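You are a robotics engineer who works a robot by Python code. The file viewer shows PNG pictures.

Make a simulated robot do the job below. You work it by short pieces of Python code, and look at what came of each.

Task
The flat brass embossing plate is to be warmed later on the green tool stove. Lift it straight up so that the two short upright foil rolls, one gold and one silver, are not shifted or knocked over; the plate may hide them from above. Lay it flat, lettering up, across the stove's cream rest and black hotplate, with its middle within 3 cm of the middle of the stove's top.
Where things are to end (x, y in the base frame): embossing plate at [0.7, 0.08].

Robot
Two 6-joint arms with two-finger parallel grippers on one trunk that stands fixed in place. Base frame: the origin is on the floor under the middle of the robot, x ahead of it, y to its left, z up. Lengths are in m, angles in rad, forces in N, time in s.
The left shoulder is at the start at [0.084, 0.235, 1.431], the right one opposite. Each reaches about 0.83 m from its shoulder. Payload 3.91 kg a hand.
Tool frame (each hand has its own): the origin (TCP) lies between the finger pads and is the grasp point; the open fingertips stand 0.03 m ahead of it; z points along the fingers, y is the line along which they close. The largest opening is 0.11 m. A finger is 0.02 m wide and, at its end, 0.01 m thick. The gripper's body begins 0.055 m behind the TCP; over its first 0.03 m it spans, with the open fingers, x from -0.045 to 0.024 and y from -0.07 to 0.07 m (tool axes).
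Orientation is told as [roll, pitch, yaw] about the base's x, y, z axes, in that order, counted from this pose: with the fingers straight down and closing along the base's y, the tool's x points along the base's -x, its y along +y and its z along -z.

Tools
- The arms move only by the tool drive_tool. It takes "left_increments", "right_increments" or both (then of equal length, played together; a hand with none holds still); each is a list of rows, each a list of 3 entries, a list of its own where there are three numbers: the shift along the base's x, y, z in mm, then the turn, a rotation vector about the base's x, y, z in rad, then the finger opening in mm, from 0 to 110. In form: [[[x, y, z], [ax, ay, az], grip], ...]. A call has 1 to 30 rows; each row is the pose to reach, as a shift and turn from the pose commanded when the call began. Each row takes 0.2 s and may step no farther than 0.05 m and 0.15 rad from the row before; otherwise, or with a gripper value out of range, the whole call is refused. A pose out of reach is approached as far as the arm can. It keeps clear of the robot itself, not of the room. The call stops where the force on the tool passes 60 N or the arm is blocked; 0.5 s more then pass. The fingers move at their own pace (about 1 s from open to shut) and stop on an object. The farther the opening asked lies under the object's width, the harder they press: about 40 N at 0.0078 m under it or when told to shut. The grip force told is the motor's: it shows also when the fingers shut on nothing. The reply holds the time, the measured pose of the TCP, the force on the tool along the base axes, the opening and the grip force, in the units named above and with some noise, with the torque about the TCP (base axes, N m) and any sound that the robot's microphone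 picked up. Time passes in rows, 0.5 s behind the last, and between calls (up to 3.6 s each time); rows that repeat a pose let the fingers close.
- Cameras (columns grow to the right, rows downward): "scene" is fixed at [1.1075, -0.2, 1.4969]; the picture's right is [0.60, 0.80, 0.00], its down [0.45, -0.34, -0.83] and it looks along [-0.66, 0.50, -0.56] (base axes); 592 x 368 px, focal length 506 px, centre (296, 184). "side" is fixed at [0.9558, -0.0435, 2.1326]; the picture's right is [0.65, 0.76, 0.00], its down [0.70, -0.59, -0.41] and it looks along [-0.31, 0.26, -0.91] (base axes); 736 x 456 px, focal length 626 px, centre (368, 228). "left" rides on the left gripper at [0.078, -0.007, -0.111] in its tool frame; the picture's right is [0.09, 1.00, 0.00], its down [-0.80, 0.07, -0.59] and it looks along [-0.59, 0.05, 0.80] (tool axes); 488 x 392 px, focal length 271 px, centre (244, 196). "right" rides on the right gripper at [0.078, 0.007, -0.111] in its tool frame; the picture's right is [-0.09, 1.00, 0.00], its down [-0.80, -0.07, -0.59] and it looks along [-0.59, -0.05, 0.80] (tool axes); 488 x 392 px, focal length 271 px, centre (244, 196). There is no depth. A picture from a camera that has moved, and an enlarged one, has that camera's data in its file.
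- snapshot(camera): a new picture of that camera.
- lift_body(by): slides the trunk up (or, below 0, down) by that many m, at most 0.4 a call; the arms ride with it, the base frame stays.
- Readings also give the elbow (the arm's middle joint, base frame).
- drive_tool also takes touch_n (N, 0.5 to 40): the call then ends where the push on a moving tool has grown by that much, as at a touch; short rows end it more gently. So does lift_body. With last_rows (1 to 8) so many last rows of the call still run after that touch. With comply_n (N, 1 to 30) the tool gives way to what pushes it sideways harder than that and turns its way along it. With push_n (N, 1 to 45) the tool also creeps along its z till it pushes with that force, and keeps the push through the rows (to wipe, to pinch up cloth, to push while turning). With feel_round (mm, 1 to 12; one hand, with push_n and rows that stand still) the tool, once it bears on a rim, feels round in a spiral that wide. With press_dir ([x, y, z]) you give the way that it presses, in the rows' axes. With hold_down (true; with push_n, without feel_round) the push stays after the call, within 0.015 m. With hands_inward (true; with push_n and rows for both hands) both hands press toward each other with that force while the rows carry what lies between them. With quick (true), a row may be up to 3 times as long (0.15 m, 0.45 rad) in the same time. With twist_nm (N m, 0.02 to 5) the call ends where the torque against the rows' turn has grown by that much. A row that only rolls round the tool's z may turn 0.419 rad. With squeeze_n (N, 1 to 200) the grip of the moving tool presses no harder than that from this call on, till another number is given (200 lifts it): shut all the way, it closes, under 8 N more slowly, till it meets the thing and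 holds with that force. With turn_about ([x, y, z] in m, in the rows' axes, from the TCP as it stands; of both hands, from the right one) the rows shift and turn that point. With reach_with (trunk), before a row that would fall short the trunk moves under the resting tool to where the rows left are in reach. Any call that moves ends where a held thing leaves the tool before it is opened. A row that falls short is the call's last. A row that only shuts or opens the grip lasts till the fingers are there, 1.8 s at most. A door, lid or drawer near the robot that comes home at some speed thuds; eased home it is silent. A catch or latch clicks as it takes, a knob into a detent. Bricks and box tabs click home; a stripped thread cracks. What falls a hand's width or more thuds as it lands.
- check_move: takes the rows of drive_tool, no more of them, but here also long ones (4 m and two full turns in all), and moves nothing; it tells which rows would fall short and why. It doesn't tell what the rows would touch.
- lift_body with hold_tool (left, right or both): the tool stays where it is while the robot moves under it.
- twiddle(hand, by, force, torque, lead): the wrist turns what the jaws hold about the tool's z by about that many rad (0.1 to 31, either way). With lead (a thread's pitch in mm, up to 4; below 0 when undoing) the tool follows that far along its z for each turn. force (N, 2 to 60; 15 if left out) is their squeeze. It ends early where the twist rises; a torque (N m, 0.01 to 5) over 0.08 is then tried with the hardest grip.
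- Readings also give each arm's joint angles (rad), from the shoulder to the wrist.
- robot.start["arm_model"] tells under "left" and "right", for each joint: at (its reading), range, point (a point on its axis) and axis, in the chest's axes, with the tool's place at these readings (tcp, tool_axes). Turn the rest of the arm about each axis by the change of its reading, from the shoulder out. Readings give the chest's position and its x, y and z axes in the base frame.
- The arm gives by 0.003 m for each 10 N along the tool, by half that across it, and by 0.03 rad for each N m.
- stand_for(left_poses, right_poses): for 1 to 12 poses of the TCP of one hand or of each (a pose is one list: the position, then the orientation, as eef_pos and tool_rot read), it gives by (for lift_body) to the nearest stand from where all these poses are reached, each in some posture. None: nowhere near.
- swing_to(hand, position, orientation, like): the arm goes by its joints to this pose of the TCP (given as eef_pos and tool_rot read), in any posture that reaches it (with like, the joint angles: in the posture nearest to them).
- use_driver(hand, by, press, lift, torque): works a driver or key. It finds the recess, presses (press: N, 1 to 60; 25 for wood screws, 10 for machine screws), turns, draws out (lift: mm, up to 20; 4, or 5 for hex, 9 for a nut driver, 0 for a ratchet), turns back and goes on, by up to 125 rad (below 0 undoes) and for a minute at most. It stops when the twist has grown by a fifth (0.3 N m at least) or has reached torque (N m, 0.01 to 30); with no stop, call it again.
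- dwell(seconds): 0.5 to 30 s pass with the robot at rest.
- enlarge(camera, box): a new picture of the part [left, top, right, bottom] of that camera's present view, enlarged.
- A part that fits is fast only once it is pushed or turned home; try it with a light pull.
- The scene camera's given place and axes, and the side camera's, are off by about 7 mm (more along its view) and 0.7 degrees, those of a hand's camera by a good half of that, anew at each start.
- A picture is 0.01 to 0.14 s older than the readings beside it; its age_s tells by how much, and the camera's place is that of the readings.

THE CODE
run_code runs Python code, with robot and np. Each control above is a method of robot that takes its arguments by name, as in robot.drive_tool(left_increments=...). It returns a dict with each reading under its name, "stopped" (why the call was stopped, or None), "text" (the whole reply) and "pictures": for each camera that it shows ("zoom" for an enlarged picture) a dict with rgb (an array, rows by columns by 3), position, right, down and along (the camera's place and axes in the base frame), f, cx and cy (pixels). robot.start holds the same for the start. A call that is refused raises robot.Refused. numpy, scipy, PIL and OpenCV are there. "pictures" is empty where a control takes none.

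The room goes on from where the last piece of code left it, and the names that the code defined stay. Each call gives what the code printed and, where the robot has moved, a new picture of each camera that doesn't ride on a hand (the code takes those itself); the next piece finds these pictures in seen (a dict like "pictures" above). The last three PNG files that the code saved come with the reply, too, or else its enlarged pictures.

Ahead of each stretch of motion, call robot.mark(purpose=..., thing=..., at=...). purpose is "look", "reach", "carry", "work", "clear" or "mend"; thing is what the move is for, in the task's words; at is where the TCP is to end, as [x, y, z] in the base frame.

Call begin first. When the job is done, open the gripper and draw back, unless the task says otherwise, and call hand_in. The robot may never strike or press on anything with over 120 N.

Request:
begin()

```text
The code runs in /workdir/runs/start0.
time: 0.0
left_eef_pos: [0.447, 0.4127, 1.1131]
left_tool_rot: [-0.005, -0.004, -0.001]
left_force: [0.2, 0.3, -0.5]
left_wrist_torque: [0.02, 0.0, -0.02]
left_width: 0.1098
left_grasp_force: 0.0
left_joint angles: [0.255, 0.763, 0.0, 1.864, 0.846, -2.012, 0.288]
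left_elbow: [0.1791, 0.4739, 1.1918]
right_eef_pos: [0.5998, 0.04, 1.114]
right_tool_rot: [-0.002, 0.002, -0.001]
right_force: [-0.5, 0.1, 0.4]
right_wrist_torque: [0.01, 0.0, -0.02]
right_width: 0.11
right_grasp_force: 0.1
right_joint angles: [0.929, -0.344, 0.0, 0.991, -0.126, -1.883, 0.431]
right_elbow: [0.3396, -0.0822, 1.2349]
trunk travel left (down, up): [-0.925, 0.015]
chest position: [0.0062, 0.0035, 1.4293]
chest axes: [[1.0, 0.0, -0.0042], [0.0, 1.0, -0.0023], [0.0042, 0.0023, 1.0]]
at 0 s; pictures: scene, side
```

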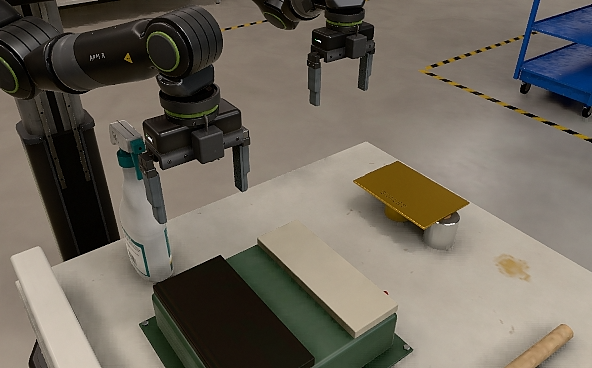

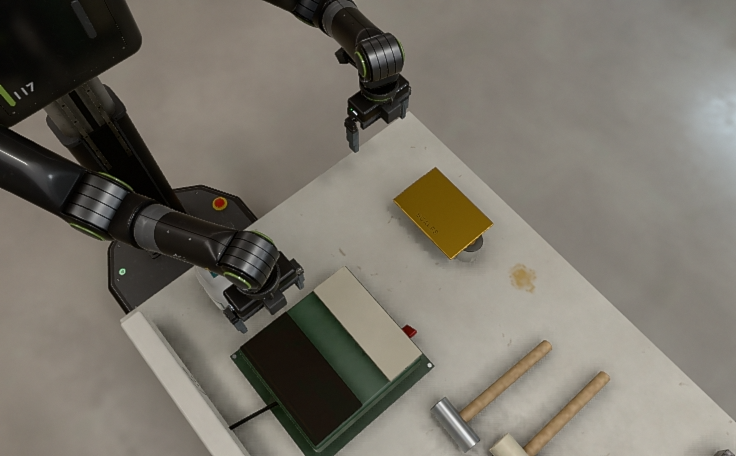

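```python
from PIL import Image
import json
print(robot.start.keys())
P={}
for c in ['scene','side']:
    P[c]=robot.start['pictures'][c]
    print(c,{k:v for k,v in P[c].items() if k!='rgb'})
print(robot.start['arm_model'])
z1=robot.enlarge(camera='scene',box=[340,145,490,265])['pictures']['zoom']
z2=robot.enlarge(camera='side',box=[380,155,510,275])['pictures']['zoom']
for z in (z1,z2): print({k:(v if k!='rgb' else v.shape) for k,v in z.items()})
Image.fromarray(z1['rgb']).save('z1.png');Image.fromarray(z2['rgb']).save('z2.png')
l=robot.snapshot(camera='left')['pictures']['left']
Image.fromarray(l['rgb']).save('l.png')
```

```text
dict_keys(['stopped', 'text', 'time', 'left_eef_pos', 'left_tool_rot', 'left_force', 'left_wrist_torque', 'left_width', 'left_grasp_force', 'left_joint angles', 'left_elbow', 'right_eef_pos', 'right_tool_rot', 'right_force', 'right_wrist_torque', 'right_width', 'right_grasp_force', 'right_joint angles', 'right_elbow', 'trunk travel left (down, up)', 'chest position', 'chest axes', 'pictures', 'arm_model'])
scene {'position': array([ 1.1075, -0.2   ,  1.4969]), 'right': array([0.6048, 0.7964, 0.    ]), 'down': array([ 0.449 , -0.3409, -0.826 ]), 'along': array([-0.6578,  0.4995, -0.5637]), 'f': 505.5, 'cx': 296.0, 'cy': 184.0, 'age_s': 0.074}
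side {'position': array([ 0.9558, -0.0435,  2.1326]), 'right': array([0.646 , 0.7633, 0.    ]), 'down': array([ 0.6968, -0.5896, -0.4085]), 'along': array([-0.3118,  0.2639, -0.9128]), 'f': 626.4, 'cx': 368.0, 'cy': 228.0, 'age_s': 0.062}
{'left': {'at': [0.25482, 0.76184, 0.0, 1.86331, 0.84701, -2.01184, 0.28885], 'range': [[-1.15192, 2.96706], [-0.40143, 2.56563], [0.0, 0.0], [0.03491, 2.51327], [-2.86234, 2.86234], [-2.00713, 2.00713], [-3.00197, 3.00197]], 'point': [[0.0741, 0.1617, 0.0009], [0.0784, 0.2316, 0.0016], [0.1018, 0.3035, -0.0712], [0.1757, 0.47, -0.2363], [0.2655, 0.4589, -0.2075], [0.4353, 0.4081, -0.1212], [0.436, 0.4081, -0.1762]], 'axis': [[0.001, -0.9683, -0.2496], [0.9667, -0.0629, 0.2481], [0.0, 0.0, 0.0], [0.1263, -0.7259, -0.6761], [-0.8614, 0.2577, -0.4376], [-0.2849, -0.9585, -0.0036], [-0.0124, -0.0001, 0.9999]], 'slides': [False, False, False, False, False, False, False], 'tcp': [0.4377, 0.4081, -0.3112], 'tool_axes': [[-0.9999, 0.0002, -0.0124], [0.0002, 1.0, 0.0001], [0.0124, 0.0001, -0.9999]]}, 'right': {'at': [0.92921, -0.34418, 0.0, 0.99047, -0.12601, -1.88269, 0.43022], 'range': [[-1.15192, 2.96706], [-0.40143, 2.56563], [0.0, 0.0], [0.03491, 2.51327], [-2.86234, 2.86234], [-2.00713, 2.00713], [-3.00197, 3.00197]], 'point': [[0.0741, -0.1683, 0.0001], [0.0879, -0.2366, 0.0068], [0.1579, -0.1924, -0.0578], [0.3331, -0.0852, -0.193], [0.4178, -0.0437, -0.1826], [0.588, 0.0343, -0.1207], [0.5884, 0.0345, -0.1757]], 'axis': [[-0.001, -0.9695, 0.2452], [-0.5952, -0.1964, -0.7792], [0.0, 0.0, 0.0], [0.449, -0.8854, -0.1198], [0.8631, 0.3952, 0.3143], [0.4164, -0.9092, -0.0004], [0.007, 0.0037, -1.0]], 'slides': [False, False, False, False, False, False, False], 'tcp': [0.5893, 0.035, -0.3107], 'tool_axes': [[-1.0, 0.0008, -0.007], [0.0008, 1.0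, 0.0037], [0.007, 0.0037, -1.0]]}}
{'position': array([ 1.1075, -0.2   ,  1.4969]), 'right': array([0.6048, 0.7964, 0.    ]), 'down': array([ 0.449 , -0.3409, -0.826 ]), 'along': array([-0.6578,  0.4995, -0.5637]), 'f': 1550.3, 'cx': -68.9, 'cy': 119.6, 'age_s': 0.074, 'rgb': (368, 592, 3)}
{'position': array([ 0.9558, -0.0435,  2.1326]), 'right': array([0.646 , 0.7633, 0.    ]), 'down': array([ 0.6968, -0.5896, -0.4085]), 'along': array([-0.3118,  0.2639, -0.9128]), 'f': 2380.4, 'cx': 75.4, 'cy': 277.4, 'age_s': 0.062, 'rgb': (456, 736, 3)}
at 0 s; pictures: z1.png, z2.png, l.png
```

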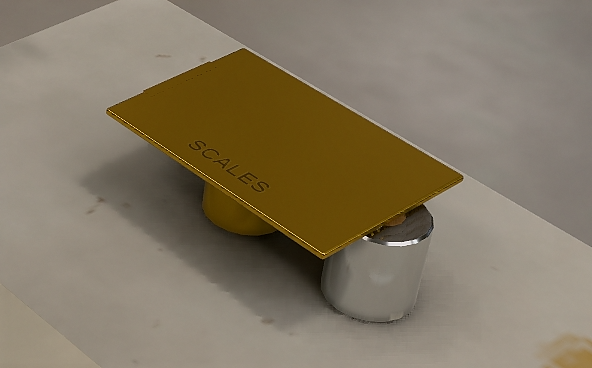

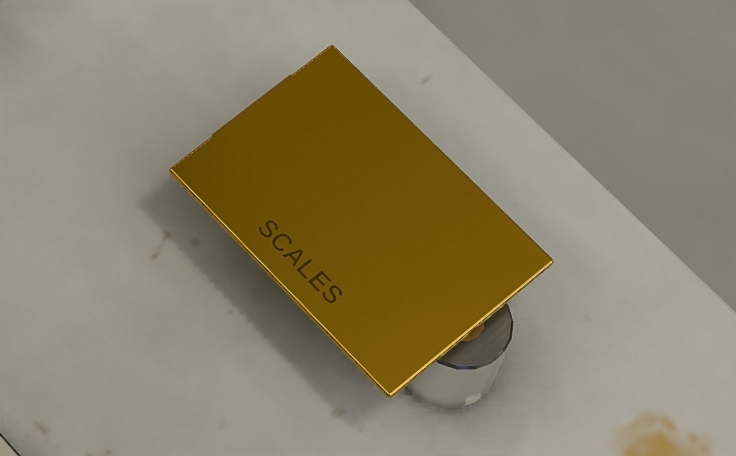

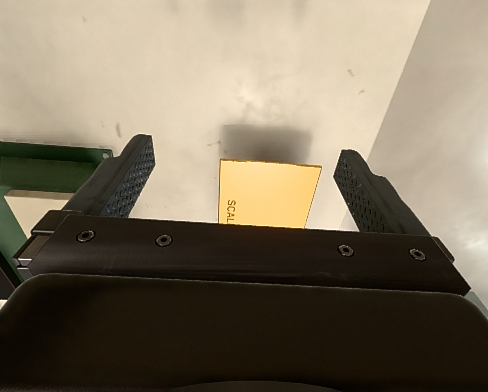

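```python
def ray(p,u,v):
    d=p['along']+p['right']*(u-p['cx'])/p['f']+p['down']*(v-p['cy'])/p['f']
    return np.array(p['position']),d/np.linalg.norm(d)
def tri(*obs):
    A=np.zeros((3,3));b=np.zeros(3);R=[]
    for p,u,v in obs:
        o,d=ray(p,u,v);M=np.eye(3)-np.outer(d,d);A+=M;b+=M@o;R.append((o,M))
    x=np.linalg.solve(A,b)
    return x,[round(float(np.linalg.norm(M@(x-o))),4) for o,M in R]
def onz(p,u,v,z):
    o,d=ray(p,u,v);return o+d*(z-o[2])/d[2]
def proj(p,x):
    d=np.array(x)-p['position'];a=d@p['along']
    return np.array([p['cx']+p['f']*(d@p['right'])/a,p['cy']+p['f']*(d@p['down'])/a])
np.set_printoptions(precision=4,suppress=True)
c1=[(107,109),(244,48),(464,176),(324,254)]
c2=[(170,169),(333,44),(553,261),(390,394)]
C=[]
for a,b in zip(c1,c2):
    x,e=tri((z1,*a),(z2,*b));C.append(x);print(x,e)
C=np.array(C)
print([np.linalg.norm(C[i]-C[(i+1)%4]) for i in range(4)],C.mean(0))
print({k:v for k,v in l.items() if k!='rgb'})
print(tri((z1,*c1[0]),(z2,*c2[0]),(l,220,159)))
print(tri((z1,*c1[1]),(z2,*c2[1]),(l,322,166)))
z3=robot.enlarge(camera='scene',box=[130,190,430,368])['pictures']['zoom']
z4=robot.enlarge(camera='side',box=[210,255,450,456])['pictures']['zoom']
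z5=robot.enlarge(camera='left',box=[200,110,340,235])['pictures']['zoom']
Image.fromarray(z3['rgb']).save('z3.png');Image.fromarray(z4['rgb']).save('z4.png');Image.fromarray(z5['rgb']).save('z5.png')
```

```text
[0.5351 0.3769 0.9554] [0.0032, 0.0032]
[0.5346 0.5006 0.9538] [0.003, 0.003]
[0.7106 0.502  0.9505] [0.0027, 0.0027]
[0.7095 0.3802 0.9503] [0.0033, 0.0033]
[np.float64(0.12374278074576099), np.float64(0.1760940497421102), np.float64(0.1218241187622035), np.float64(0.1744804910769344)] [0.6224 0.4399 0.9525]
{'position': array([0.3681, 0.4083, 1.2239]), 'right': array([-0.0885,  0.996 , -0.0045]), 'down': array([0.7984, 0.0736, 0.5975]), 'along': array([ 0.5955,  0.0494, -0.8019]), 'f': 270.7, 'cx': 244.0, 'cy': 196.0, 'age_s': 0.032}
(array([0.5264, 0.3879, 0.9416]), [0.0061, 0.0064, 0.0047])
(array([0.526 , 0.5117, 0.9416]), [0.0046, 0.0065, 0.0035])
at 0 s; pictures: z3.png, z4.png, z5.png
```

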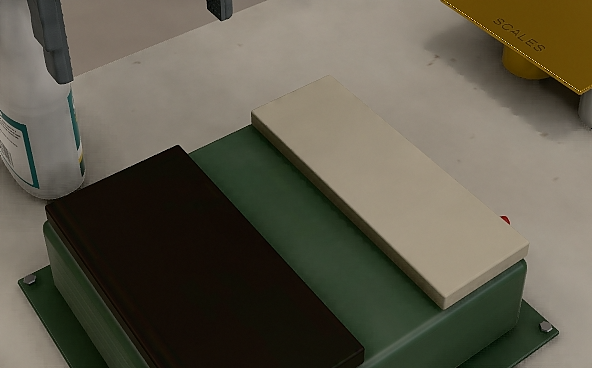

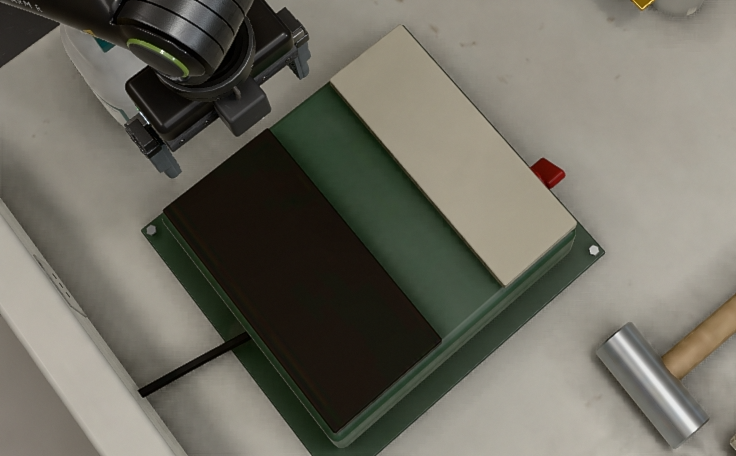

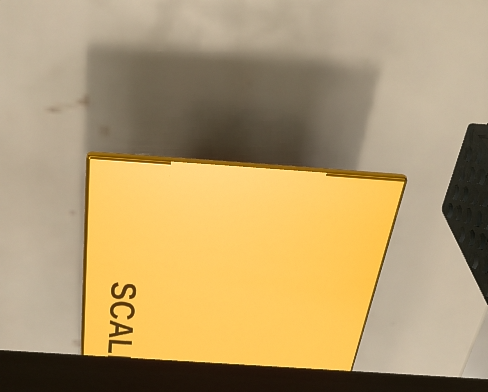

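```python
pairs={'cream_nl':((331,75),(403,25)),'cream_nr':((251,111),(330,81)),'cream_fl':((529,243),(576,224)),'cream_fr':((445,298),(505,286)),
'blk_nl':((179,145),(270,129)),'blk_nr':((46,205),(164,209)),'blk_fl':((364,348),(442,340)),'bolt_nr':((29,280),(151,230)),'bolt_fl':((545,326),(594,250))}
for k,(a,b) in pairs.items(): print(k,*tri((z3,*a),(z4,*b)))
print('table corner',tri((P['scene'],366,141),(P['side'],410,112)))
z6=robot.enlarge(camera='scene',box=[345,150,415,200])['pictures']['zoom']
z7=robot.enlarge(camera='scene',box=[200,205,310,285])['pictures']['zoom']
r=robot.snapshot(camera='right')['pictures']['right']
Image.fromarray(z6['rgb']).save('z6.png');Image.fromarray(z7['rgb']).save('z7.png');Image.fromarray(r['rgb']).resize((976,784),Image.LANCZOS).save('r.png')
print({k:v for k,v in r.items() if k!='rgb'})
```

```text
cream_nl [0.5938 0.1992 0.9824] [0.0044, 0.0044]
cream_nr [0.5941 0.1193 0.9848] [0.0042, 0.0042]
cream_fl [0.8171 0.1992 0.9759] [0.0041, 0.0041]
cream_fr [0.8174 0.1213 0.9767] [0.0045, 0.0045]
blk_nl [0.595  0.0544 0.9855] [0.0047, 0.0047]
blk_nr [ 0.5944 -0.0522  0.988 ] [0.0043, 0.0043]
blk_fl [0.8173 0.0546 0.9798] [0.005, 0.005]
bolt_nr [ 0.5769 -0.0718  0.9074] [0.0042, 0.0042]
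bolt_fl [0.8338 0.2129 0.8936] [0.0049, 0.0049]
table corner (array([0.366 , 0.5798, 0.8969]), [0.0042, 0.0042])
{'position': array([0.521 , 0.0465, 1.2259]), 'right': array([ 0.0896,  0.996 , -0.0001]), 'down': array([ 0.8007, -0.072 ,  0.5947]), 'along': array([ 0.5924, -0.0534, -0.8039]), 'f': 270.7, 'cx': 244.0, 'cy': 196.0, 'age_s': 0.037}
at 0 s; pictures: z6.png, z7.png, r.png
```

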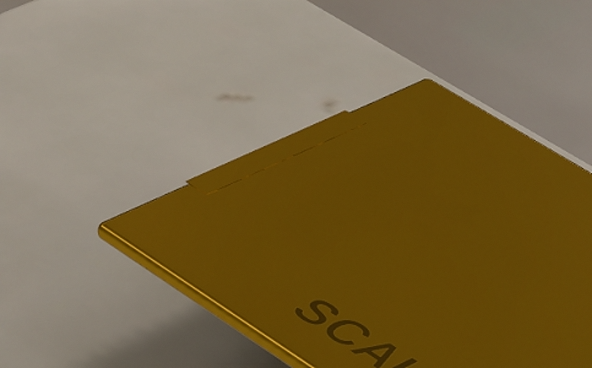

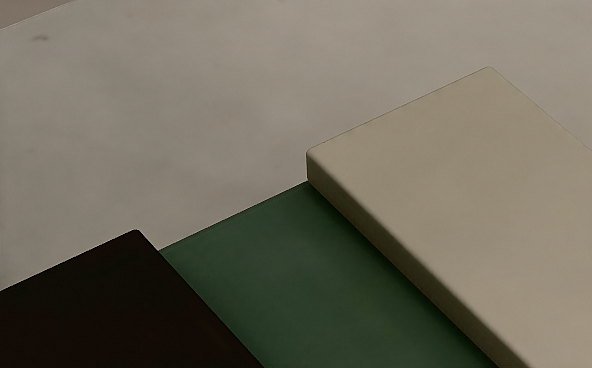

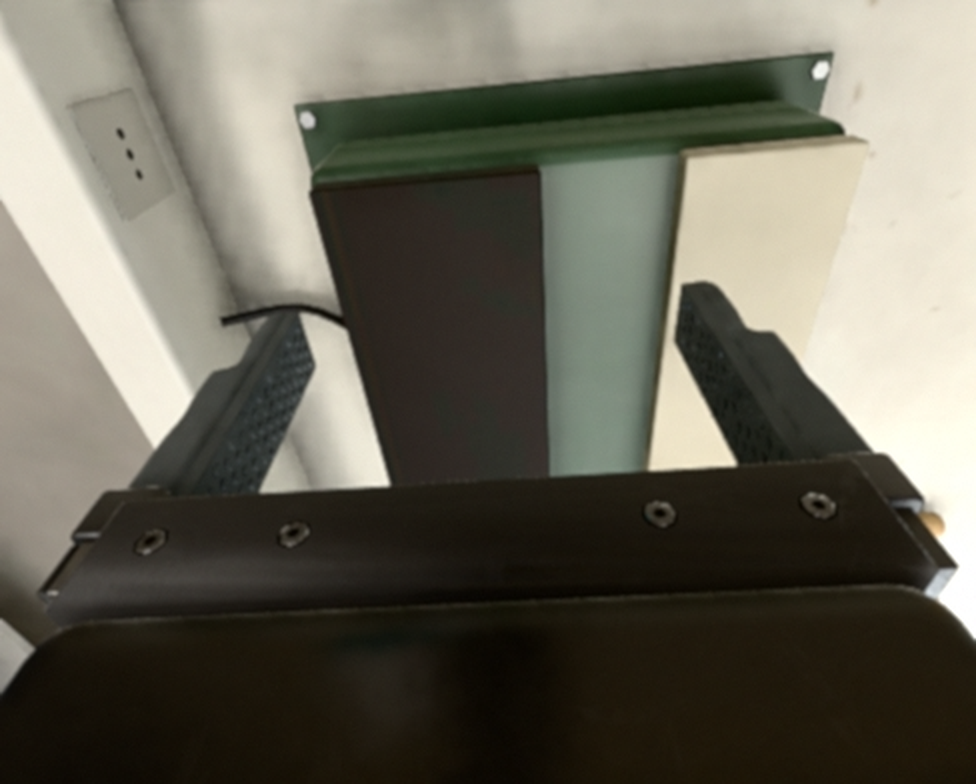

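```python
z8=robot.enlarge(camera='scene',box=[380,190,478,256])['pictures']['zoom']
z9=robot.enlarge(camera='scene',box=[90,80,290,290])['pictures']['zoom']
z10=robot.enlarge(camera='scene',box=[260,0,430,112])['pictures']['zoom']
def sv(p,n,s=2):
    im=Image.fromarray(p['rgb']);im.resize((im.width*s,im.height*s),Image.LANCZOS).save(n)
sv(z8,'z8.png');sv(z9,'z9.png');sv(z10,'z10.png')
```

```text
at 0 s; pictures: z8.png, z9.png, z10.png
```

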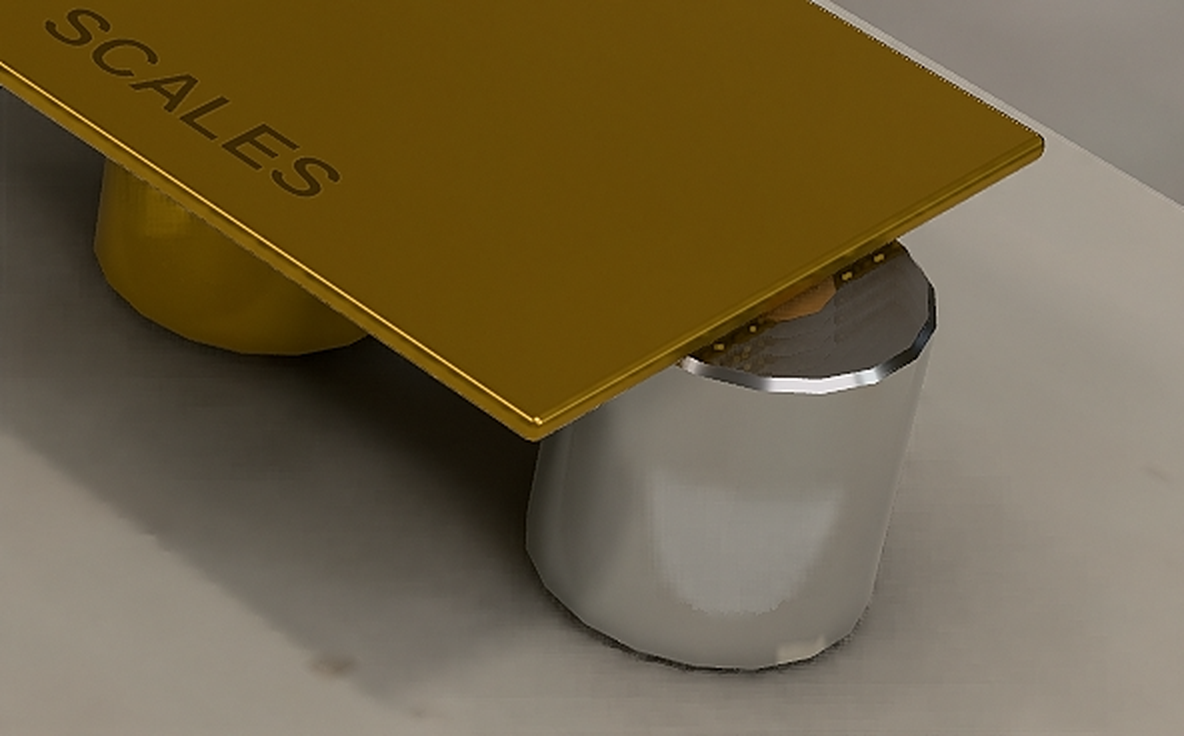

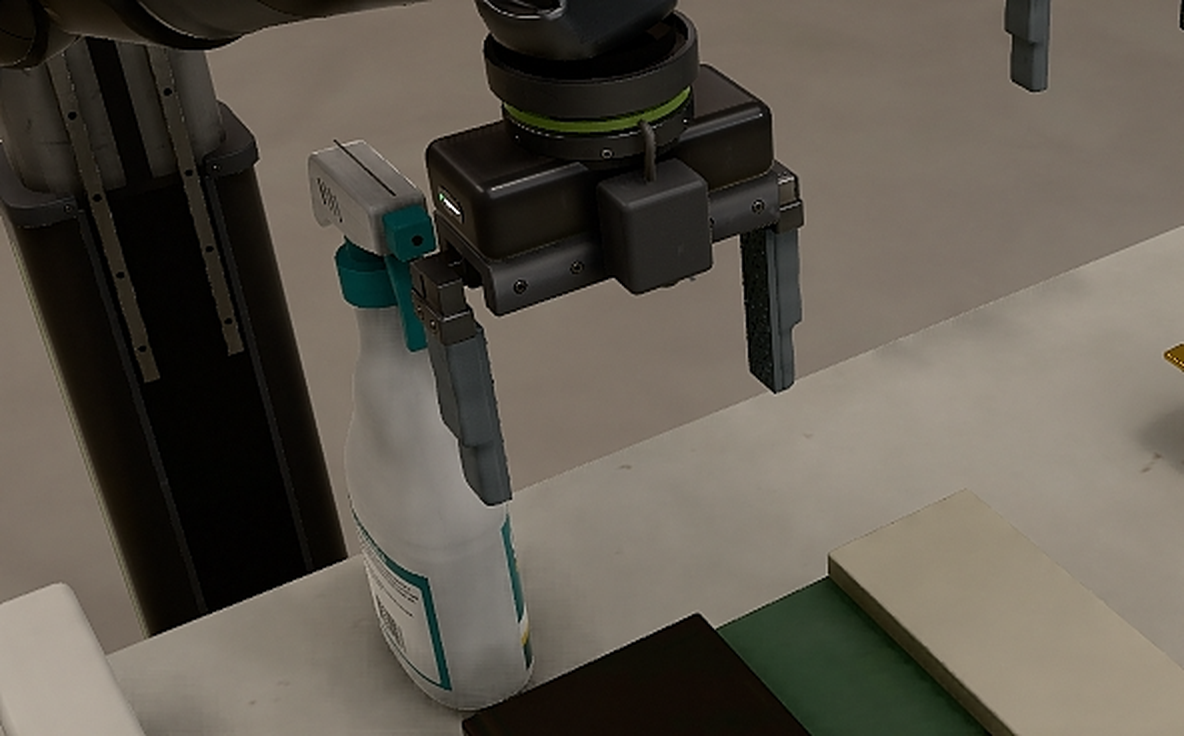

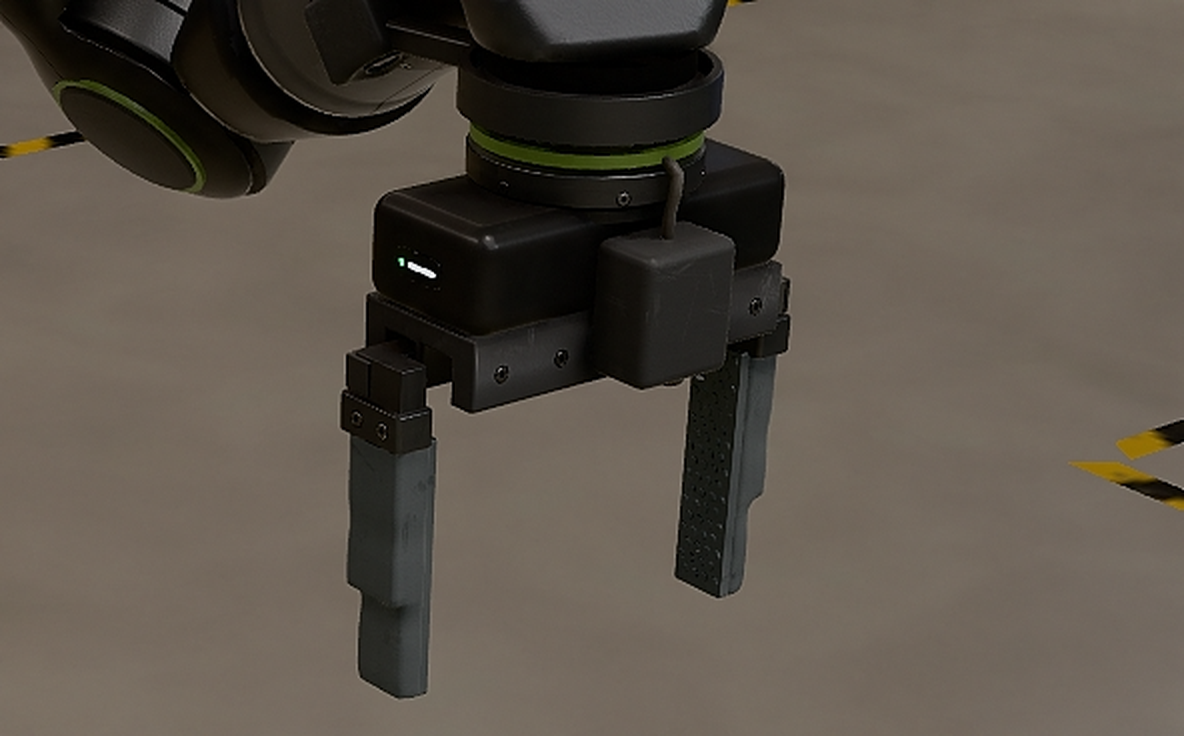

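```python
z11=robot.enlarge(camera='side',box=[315,80,438,156])['pictures']['zoom']
z12=robot.enlarge(camera='side',box=[200,255,330,336])['pictures']['zoom']
z13=robot.enlarge(camera='left',box=[60,60,430,300])['pictures']['zoom']
sv(z11,'z11.png');sv(z12,'z12.png');sv(z13,'z13.png',3)
```

```text
at 0 s; pictures: z11.png, z12.png, z13.png
```

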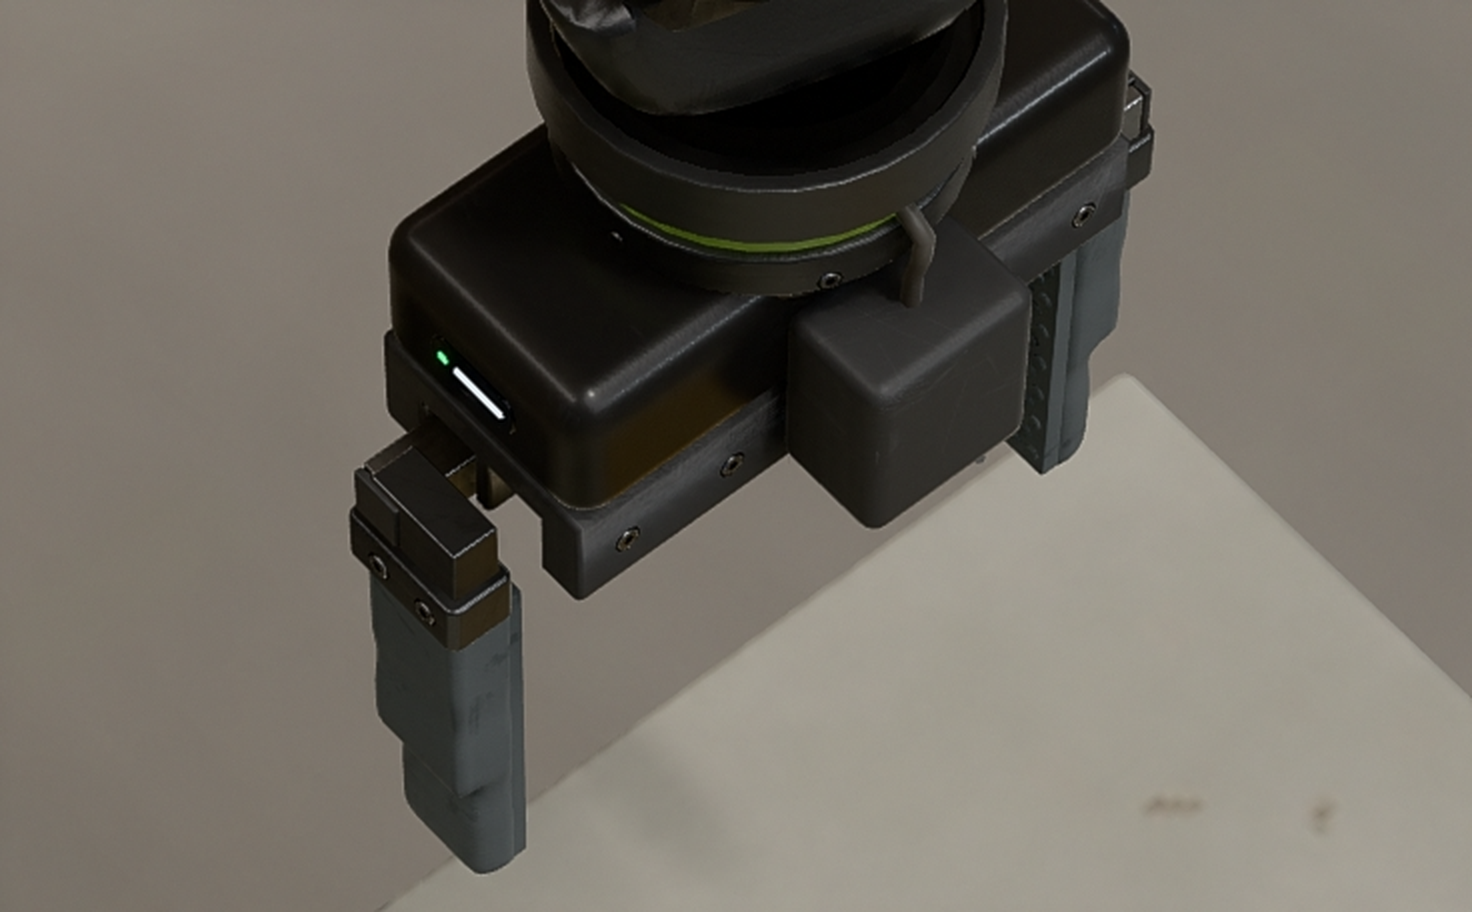

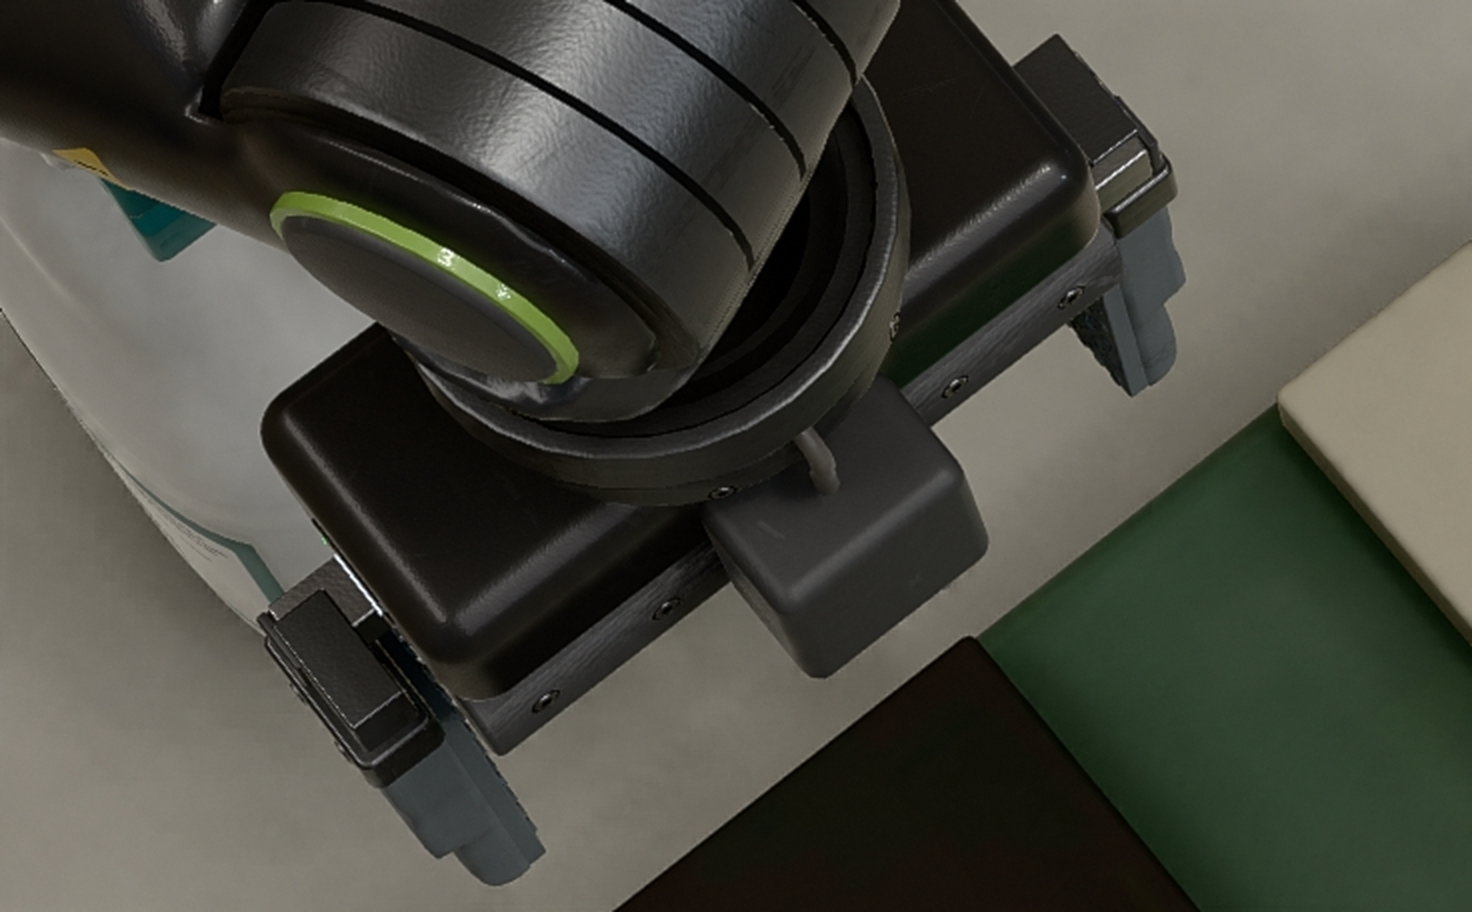

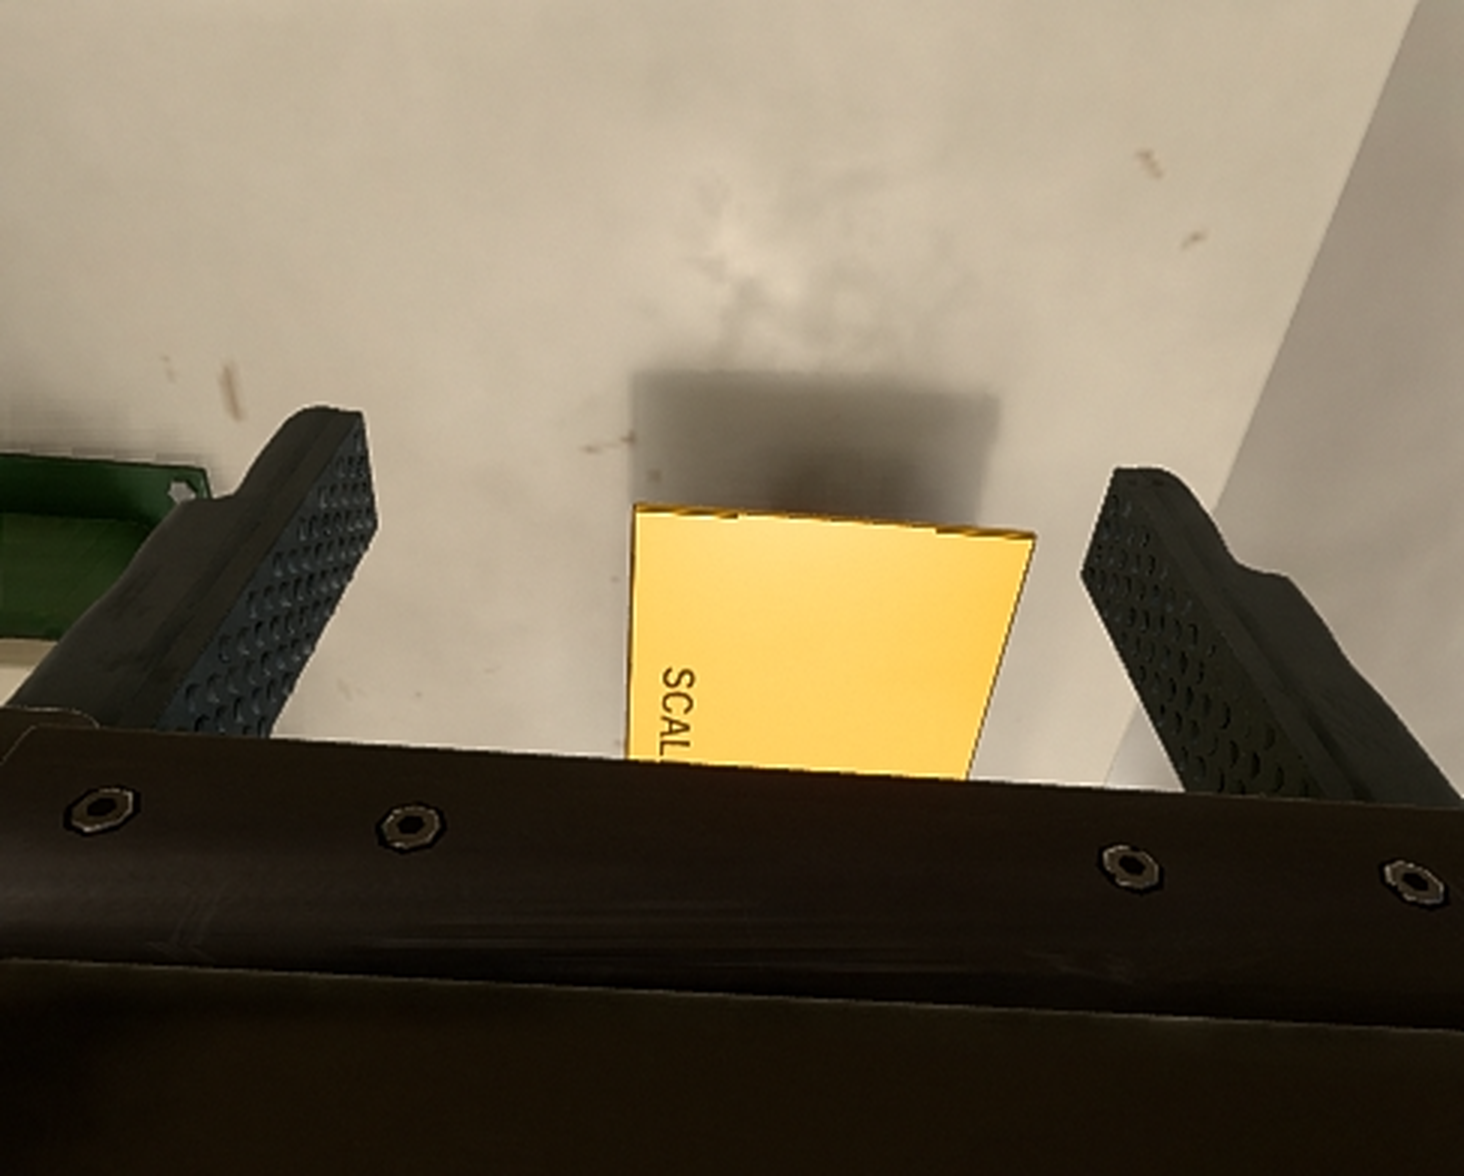

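```python
from scipy.spatial.transform import Rotation as Rot
from scipy.optimize import least_squares
R0=np.diag([-1.,1,-1])
def toolR(rpy): return Rot.from_euler('xyz',rpy).as_matrix()@R0
S=robot.start
poses={'L0':(np.array(S['left_eef_pos']),toolR(S['left_tool_rot'])),'R0':(np.array(S['right_eef_pos']),toolR(S['right_tool_rot']))}
# parameters: name -> (init, sigma)
par={}
def addp(n,v,s): par[n]=(np.atleast_1d(np.array(v,float)),np.atleast_1d(np.array(s,float))*np.ones(np.size(v)))
for c in ['scene','side']: addp('t_'+c,[0,0,0],[.006,.006,.012]);addp('r_'+c,[0,0,0],.01)
for c in ['left','right']: addp('t_'+c,[0,0,0],[.003,.003,.006]);addp('r_'+c,[0,0,0],.006)
for k in poses: addp('pt_'+k,[0,0,0],.0007);addp('pr_'+k,[0,0,0],.003)
addp('sx',.024,.003);addp('sy1',.045,.02);addp('sy2',.025,.02);addp('sz',-.065,.02);addp('fx',.01,.001);addp('fz',.03,.003);addp('fy',0,.001)
addp('rail',[.024,.055,-.055],[.002,.02,.003])
addp('zt',.89,1);addp('zp',.945,1);addp('zs',.975,1);addp('zb',.9,1)
addp('plate',[.62,.445,0,.175,.123],1)
addp('stove',[.59,.815,-.05,.055,.12,.2,0],1)
for k,v in dict(m1=[.42,.56],m2=[.45,.58],m3=[.54,.38],m4=[.53,.23],bnr=[.577,-.07],bnl=[.577,.21],bfl=[.83,.21],tc=[.366,.58]).items(): addp(k,v,1)
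def getpose(q,k):
    t,R=poses[k];return t+q['pt_'+k],Rot.from_rotvec(q['pr_'+k]).as_matrix()@R
def T(k,f): 
    def g(q):
        t,R=getpose(q,k);return t+R@np.array(f(q),float)
    return g
def screw(k,sx,sy,i): return T(k,lambda q:[sx*q['sx'][0],sy*q['sy%d'%i][0],q['sz'][0]])
def tip(k,sx,sy,w=.11): return T(k,lambda q:[sx*q['fx'][0],sy*(w/2+q['fy'][0]),q['fz'][0]])
def rail(k): return T(k,lambda q:q['rail']*[-1,-1,1])
def pc(a,b):
    def g(q):
        x,y,th,L,W=q['plate'];c,s=np.cos(th),np.sin(th)
        return np.array([x+c*a*L/2-s*b*W/2,y+s*a*L/2+c*b*W/2,q['zp'][0]])
    return g
def st(i,j):
    def g(q):
        s=q['stove'];x,y=s[i]-.7,s[2+j]-.08;th=s[6]
        return np.array([.7+x-th*y,.08+y+th*x,q['zs'][0]])
    return g
def fl(n,z='zt'): return lambda q:np.array([*q[n],q[z][0]])
OBS=[]
def ob(cam,p,sc,lst,pk=None,sig=1.0):
    for f,u,v,*s in lst: OBS.append((cam,p,pk,f,u/sc,v/sc,s[0] if s else sig))
ob('scene',z10,2,[(screw('L0',-1,-1,1),501,373),(screw('L0',-1,-1,2),561,357),(screw('L0',-1,1,1),755,305),(tip('L0',-1,1),720,597),(tip('L0',1,1),675,577),(rail('L0'),472,412)])
ob('scene',z9,2,[(screw('R0',-1,-1,1),520,287),(screw('R0',-1,-1,2),577,268),(screw('R0',-1,1,1),758,206),(tip('R0',-1,1),775,393),(tip('R0',1,1),749,371),(rail('R0'),499,316)])
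ob('side',z11,2,[(screw('L0',-1,-1,1),627,539),(screw('L0',-1,-1,2),732,464),(screw('L0',-1,1,1),1084,215),(tip('L0',-1,1),1043,474),(tip('L0',-1,-1),525,848),(rail('L0'),581,601),(fl('m1'),1172,805,4),(fl('m2'),1322,813,4),(fl('tc'),1127,370,3)],sig=1.5)
ob('side',z12,2,[(screw('R0',-1,-1,1),545,701),(screw('R0',-1,-1,2),666,608),(screw('R0',-1,1,2),955,386),(screw('R0',-1,1,1),1071,297),(tip('R0',-1,1),1133,396),(tip('R0',-1,-1),545,851),(rail('R0'),503,756),(st(0,1),972,632,3),(st(0,2),1277,390,3)],sig=1.5)
ob('left',z13,3,[(screw('L0',1,-1,1),102,809),(screw('L0',1,-1,2),411,826),(screw('L0',1,1,2),1131,868),(screw('L0',1,1,1),1414,883),(tip('L0',1,-1),361,411),(tip('L0',-1,-1),378,524),(tip('L0',1,1),1115,468),(tip('L0',-1,1),1081,574),(fl('m1'),1150,163),(fl('m2'),1193,239),(fl('m3'),628,438),(fl('m4'),231,390,2),(fl('bnl','zb'),181,492)],pk='L0')
ob('left',z5,1,[(pc(-1,-1),87,156),(pc(-1,1),408,178)],pk='L0',sig=1.5)
ob('right',r,2,[(screw('R0',1,-1,1),150,542),(screw('R0',1,-1,2),293,534),(screw('R0',1,1,2),659,514),(screw('R0',1,1,1),818,505),(tip('R0',1,-1),298,313),(tip('R0',-1,-1),315,365),(tip('R0',1,1),682,285),(tip('R0',-1,1),675,340),(st(0,1),540,172),(st(0,0),311,191),(st(0,2),685,156),(st(0,3),868,142),(fl('bnr','zb'),307,120),(fl('bnl','zb'),821,70)],pk='R0')
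ob('scene',z1,1,[(pc(-1,-1),106,109),(pc(-1,1),244,47),(pc(1,1),465,176),(pc(1,-1),324,254),(fl('m3'),101,199,2)])
ob('side',z2,1,[(pc(-1,-1),169,169),(pc(-1,1),333,43),(pc(1,1),554,261),(pc(1,-1),390,395),(fl('m3'),166,235,2),(fl('m2'),426,79,2)])
ob('scene',z6,1,[(fl('m1'),235,97,4),(fl('m2'),329,105,4)])
ob('scene',z7,1,[(st(0,3),490,65),(st(0,2),305,151),(st(0,1),137,228)],sig=2)
ob('scene',z3,1,[(st(1,3),530,243),(st(1,2),445,299),(st(0,0),45,205),(st(1,1),365,348),(fl('bnr','zb'),29,279),(fl('bfl','zb'),545,325)])
ob('side',z4,1,[(st(0,3),403,24),(st(1,3),577,224),(st(1,2),505,286),(st(0,0),163,209),(st(1,1),442,340),(fl('bnr','zb'),151,230),(fl('bfl','zb'),594,250)],sig=1.5)
ob('side',P['side'],1,[(fl('m4'),342.5,252.5)])
ob('scene',P['scene'],1,[(fl('tc'),366,141)])
def fixcam(q,cam,p,pk=None):
    A=np.array([p['right'],p['down'],p['along']]).T
    pos=p['position']+A@q['t_'+cam];A=A@Rot.from_rotvec(q['r_'+cam]).as_matrix()
    if pk:
        dR=Rot.from_rotvec(q['pr_'+pk]).as_matrix();t=poses[pk][0]
        pos=t+q['pt_'+pk]+dR@(pos-t);A=dR@A
    o=dict(p);o.update(position=pos,right=A[:,0],down=A[:,1],along=A[:,2]);return o
def solve():
    names=list(par);idx=np.cumsum([0]+[len(par[n][0]) for n in names])
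    x0=np.concatenate([par[n][0] for n in names]);sg=np.concatenate([par[n][1] for n in names])
    un=lambda x:{n:x[idx[i]:idx[i+1]] for i,n in enumerate(names)}
    def res(x):
        q=un(x);o=[(x-x0)/sg];cache={}
        for cam,p,pk,f,u,v,s in OBS:
            if id(p) not in cache: cache[id(p)]=fixcam(q,cam,p,pk)
            o.append((proj(cache[id(p)],f(q))-[u,v])/s)
        return np.concatenate(o)
    so=least_squares(res,x0,x_scale=np.minimum(sg,.01),loss='soft_l1',f_scale=2)
    sd=un(np.sqrt(np.diag(np.linalg.inv(so.jac.T@so.jac))))
    return un(so.x),sd,so.fun[len(x0):].reshape(-1,2)
Q,SD,RES=solve()
for k in Q: print(k,Q[k],SD[k])
print(np.sqrt((RES**2).mean()),[(i,OBS[i][0],RES[i].round(1)) for i in range(len(RES)) if abs(RES[i]).max()>1.8])
```

```text
t_scene [0.0083 0.0023 0.0107] [0.002  0.0021 0.0027]
r_scene [-0.0028 -0.0004 -0.0107] [0.0019 0.0023 0.002 ]
t_side [0.0014 0.0022 0.0055] [0.0027 0.0027 0.0033]
r_side [ 0.0059 -0.0005 -0.0002] [0.0023 0.0023 0.002 ]
t_left [-0.0028  0.0027 -0.0036] [0.0003 0.0011 0.0015]
r_left [-0.0004 -0.0072  0.0056] [0.0028 0.0022 0.002 ]
t_right [ 0.0008 -0.0018 -0.0021] [0.0003 0.0011 0.0015]
r_right [-0.0019 -0.0024 -0.0044] [0.0033 0.0025 0.0024]
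pt_L0 [ 0.0002  0.0001 -0.0002] [0.0006 0.0007 0.0006]
pr_L0 [ 0.0008 -0.0001 -0.0004] [0.0022 0.0023 0.0023]
pt_R0 [-0.0003 -0.0002  0.0003] [0.0006 0.0007 0.0006]
pr_R0 [0.0013 0.0003 0.0006] [0.0021 0.0025 0.0023]
sx [0.0233] [0.0004]
sy1 [0.0459] [0.0002]
sy2 [0.0252] [0.0002]
sz [-0.0638] [0.0017]
fx [0.0094] [0.0002]
fz [0.0303] [0.0017]
fy [0.001] [0.0002]
rail [ 0.0229  0.0547 -0.055 ] [0.0006 0.0004 0.0018]
zt [0.8793] [0.0023]
zp [0.9436] [0.002]
zs [0.9686] [0.002]
zb [0.8871] [0.0022]
plate [0.6179 0.4498 0.0007 0.1786 0.1239] [0.0008 0.001  0.003  0.0007 0.0006]
stove [ 0.586   0.815  -0.0436  0.0643  0.1299  0.2089 -0.0019] [0.0008 0.0012 0.0011 0.0009 0.0009 0.0009 0.0027]
m1 [0.4336 0.5368] [0.0012 0.0014]
m2 [0.4553 0.5574] [0.0013 0.0015]
m3 [0.5369 0.3815] [0.0011 0.0011]
m4 [0.5312 0.2443] [0.0018 0.0017]
bnr [ 0.5684 -0.0623] [0.0013 0.0012]
bnl [0.5681 0.2224] [0.0012 0.0012]
bfl [0.8312 0.2219] [0.0013 0.0014]
tc [0.3517 0.5974] [0.0018 0.0019]
6.215134731107101 [(69, 'side', array([-65. , -51.9]))]
at 0 s; pictures: none, as the robot has not moved
```

```python
OBS.pop(69)
Q,SD,RES=solve()
for k in ['zt','zp','zs','plate','stove','rail','fz']: print(k,Q[k],SD[k])
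print(np.sqrt((RES**2).mean()))
F=lambda cam,p,pk=None:fixcam(Q,cam,p,pk)
zt,zp,zs=Q['zt'][0],Q['zp'][0],Q['zs'][0]
def circ(pts):
    pts=np.array(pts)[:,:2];A=np.c_[2*pts,np.ones(len(pts))];s=np.linalg.lstsq(A,(pts**2).sum(1),rcond=None)[0]
    return s[:2],np.sqrt(s[2]+s[:2]@s[:2])
f8=F('scene',z8)
print('gold base',circ([onz(f8,u/2,v/2,zt+.001) for u,v in [(95,250),(104,285),(142,318),(190,342),(245,354),(300,355),(350,345)]]))
print('silver base',circ([onz(f8,u/2,v/2,zt+.001) for u,v in [(527,548),(545,590),(580,625),(630,652),(690,666),(750,670),(810,660),(850,635),(868,600)]]))
print('silver top',circ([onz(f8,u/2,v/2,zp-.006) for u,v in [(683,368),(715,381),(768,391),(820,393),(875,384),(915,360),(936,325),(935,290)]]))
def onplane(p,u,v,ax,val):
    o,d=ray(p,u,v);return o+d*(val-o[ax])/d[ax]
f7=F('scene',z7)
print('cream corner top/bottom',onplane(f7,306,151,1,Q['stove'][4]),onplane(f7,308,181,1,Q['stove'][4]))
print('floor edge',onplane(f7,160,250,0,Q['stove'][0]),onplane(f7,498,367,1,Q['stove'][4]))
print('plate thick',onplane(f8,537/2,420/2,0,.707),onplane(f8,535/2,441/2,0,.707))
f10=F('scene',z10);t,R=getpose(Q,'L0')
for n,(u,v) in dict(tip_in=(720,597),tip_out=(742,589),step_lo=(748,503),step_hi=(763,492),top_out=(776,357),top_in=(741,356),clamp_lo=(788,347),clamp_hi=(790,318)).items():
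    x=onplane(f10,u/2,v/2,0,t[0]+.0094);print(n,R.T@(x-t))
f9=F('scene',z9)
print('bottle base',circ([onz(f9,u/2,v/2,zt+.003) for u,v in [(385,660),(405,688),(435,705),(470,711),(505,702),(528,685),(535,660)]]))
b=circ([onz(f9,u/2,v/2,zt+.003) for u,v in [(385,660),(405,688),(435,705),(470,711),(505,702),(528,685),(535,660)]])[0]
print('bottle top',onplane(f9,335/2,141/2,1,b[1]),onplane(f9,418/2,240/2,1,b[1]),onplane(f9,368/2,275/2,1,b[1]))
```

```text
zt [0.8792] [0.0023]
zp [0.9433] [0.002]
zs [0.9683] [0.002]
plate [0.6179 0.4499 0.0008 0.1787 0.124 ] [0.0009 0.001  0.003  0.0007 0.0006]
stove [ 0.586   0.8152 -0.0438  0.0642  0.1298  0.2089 -0.0019] [0.0008 0.0012 0.0011 0.0009 0.0009 0.0009 0.0027]
rail [ 0.0228  0.0547 -0.055 ] [0.0006 0.0004 0.0018]
fz [0.0304] [0.0017]
0.3625414492067904
gold base (array([0.6005, 0.4482]), np.float64(0.0272450176662329))
silver base (array([0.7005, 0.4488]), np.float64(0.02771846302188569))
silver top (array([0.7006, 0.4497]), np.float64(0.02753856797472551))
cream corner top/bottom [0.587  0.1298 0.969 ] [0.5874 0.1298 0.9557]
floor edge [0.586  0.0718 0.9545] [0.696  0.1298 0.9554]
plate thick [0.707  0.3885 0.9434] [0.707 0.389 0.939]
tip_in [-0.0092  0.0566  0.0305]
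tip_out [-0.0092  0.0655  0.0302]
step_lo [-0.0093  0.0645  0.0029]
step_hi [-0.0093  0.0703  0.0008]
top_out [-0.0095  0.07   -0.0401]
top_in [-0.0095  0.0559 -0.0433]
clamp_lo [-0.0095  0.0745 -0.0421]
clamp_hi [-0.0095  0.0741 -0.0507]
bottle base (array([ 0.4614, -0.0002]), np.float64(0.03631708710954114))
bottle top [ 0.4241 -0.0002  1.1467] [ 0.5077 -0.0002  1.1389] [ 0.4304 -0.0002  1.0845]
at 0 s; pictures: none, as the robot has not moved
```

```python
z14=robot.enlarge(camera='scene',box=[100,110,190,290])['pictures']['zoom']
z15=robot.enlarge(camera='side',box=[160,235,283,320])['pictures']['zoom']
z16=robot.enlarge(camera='scene',box=[100,225,200,290])['pictures']['zoom']
sv(z14,'z14.png');sv(z15,'z15.png');sv(z16,'z16.png')
```

```text
at 0 s; pictures: z14.png, z15.png, z16.png
```

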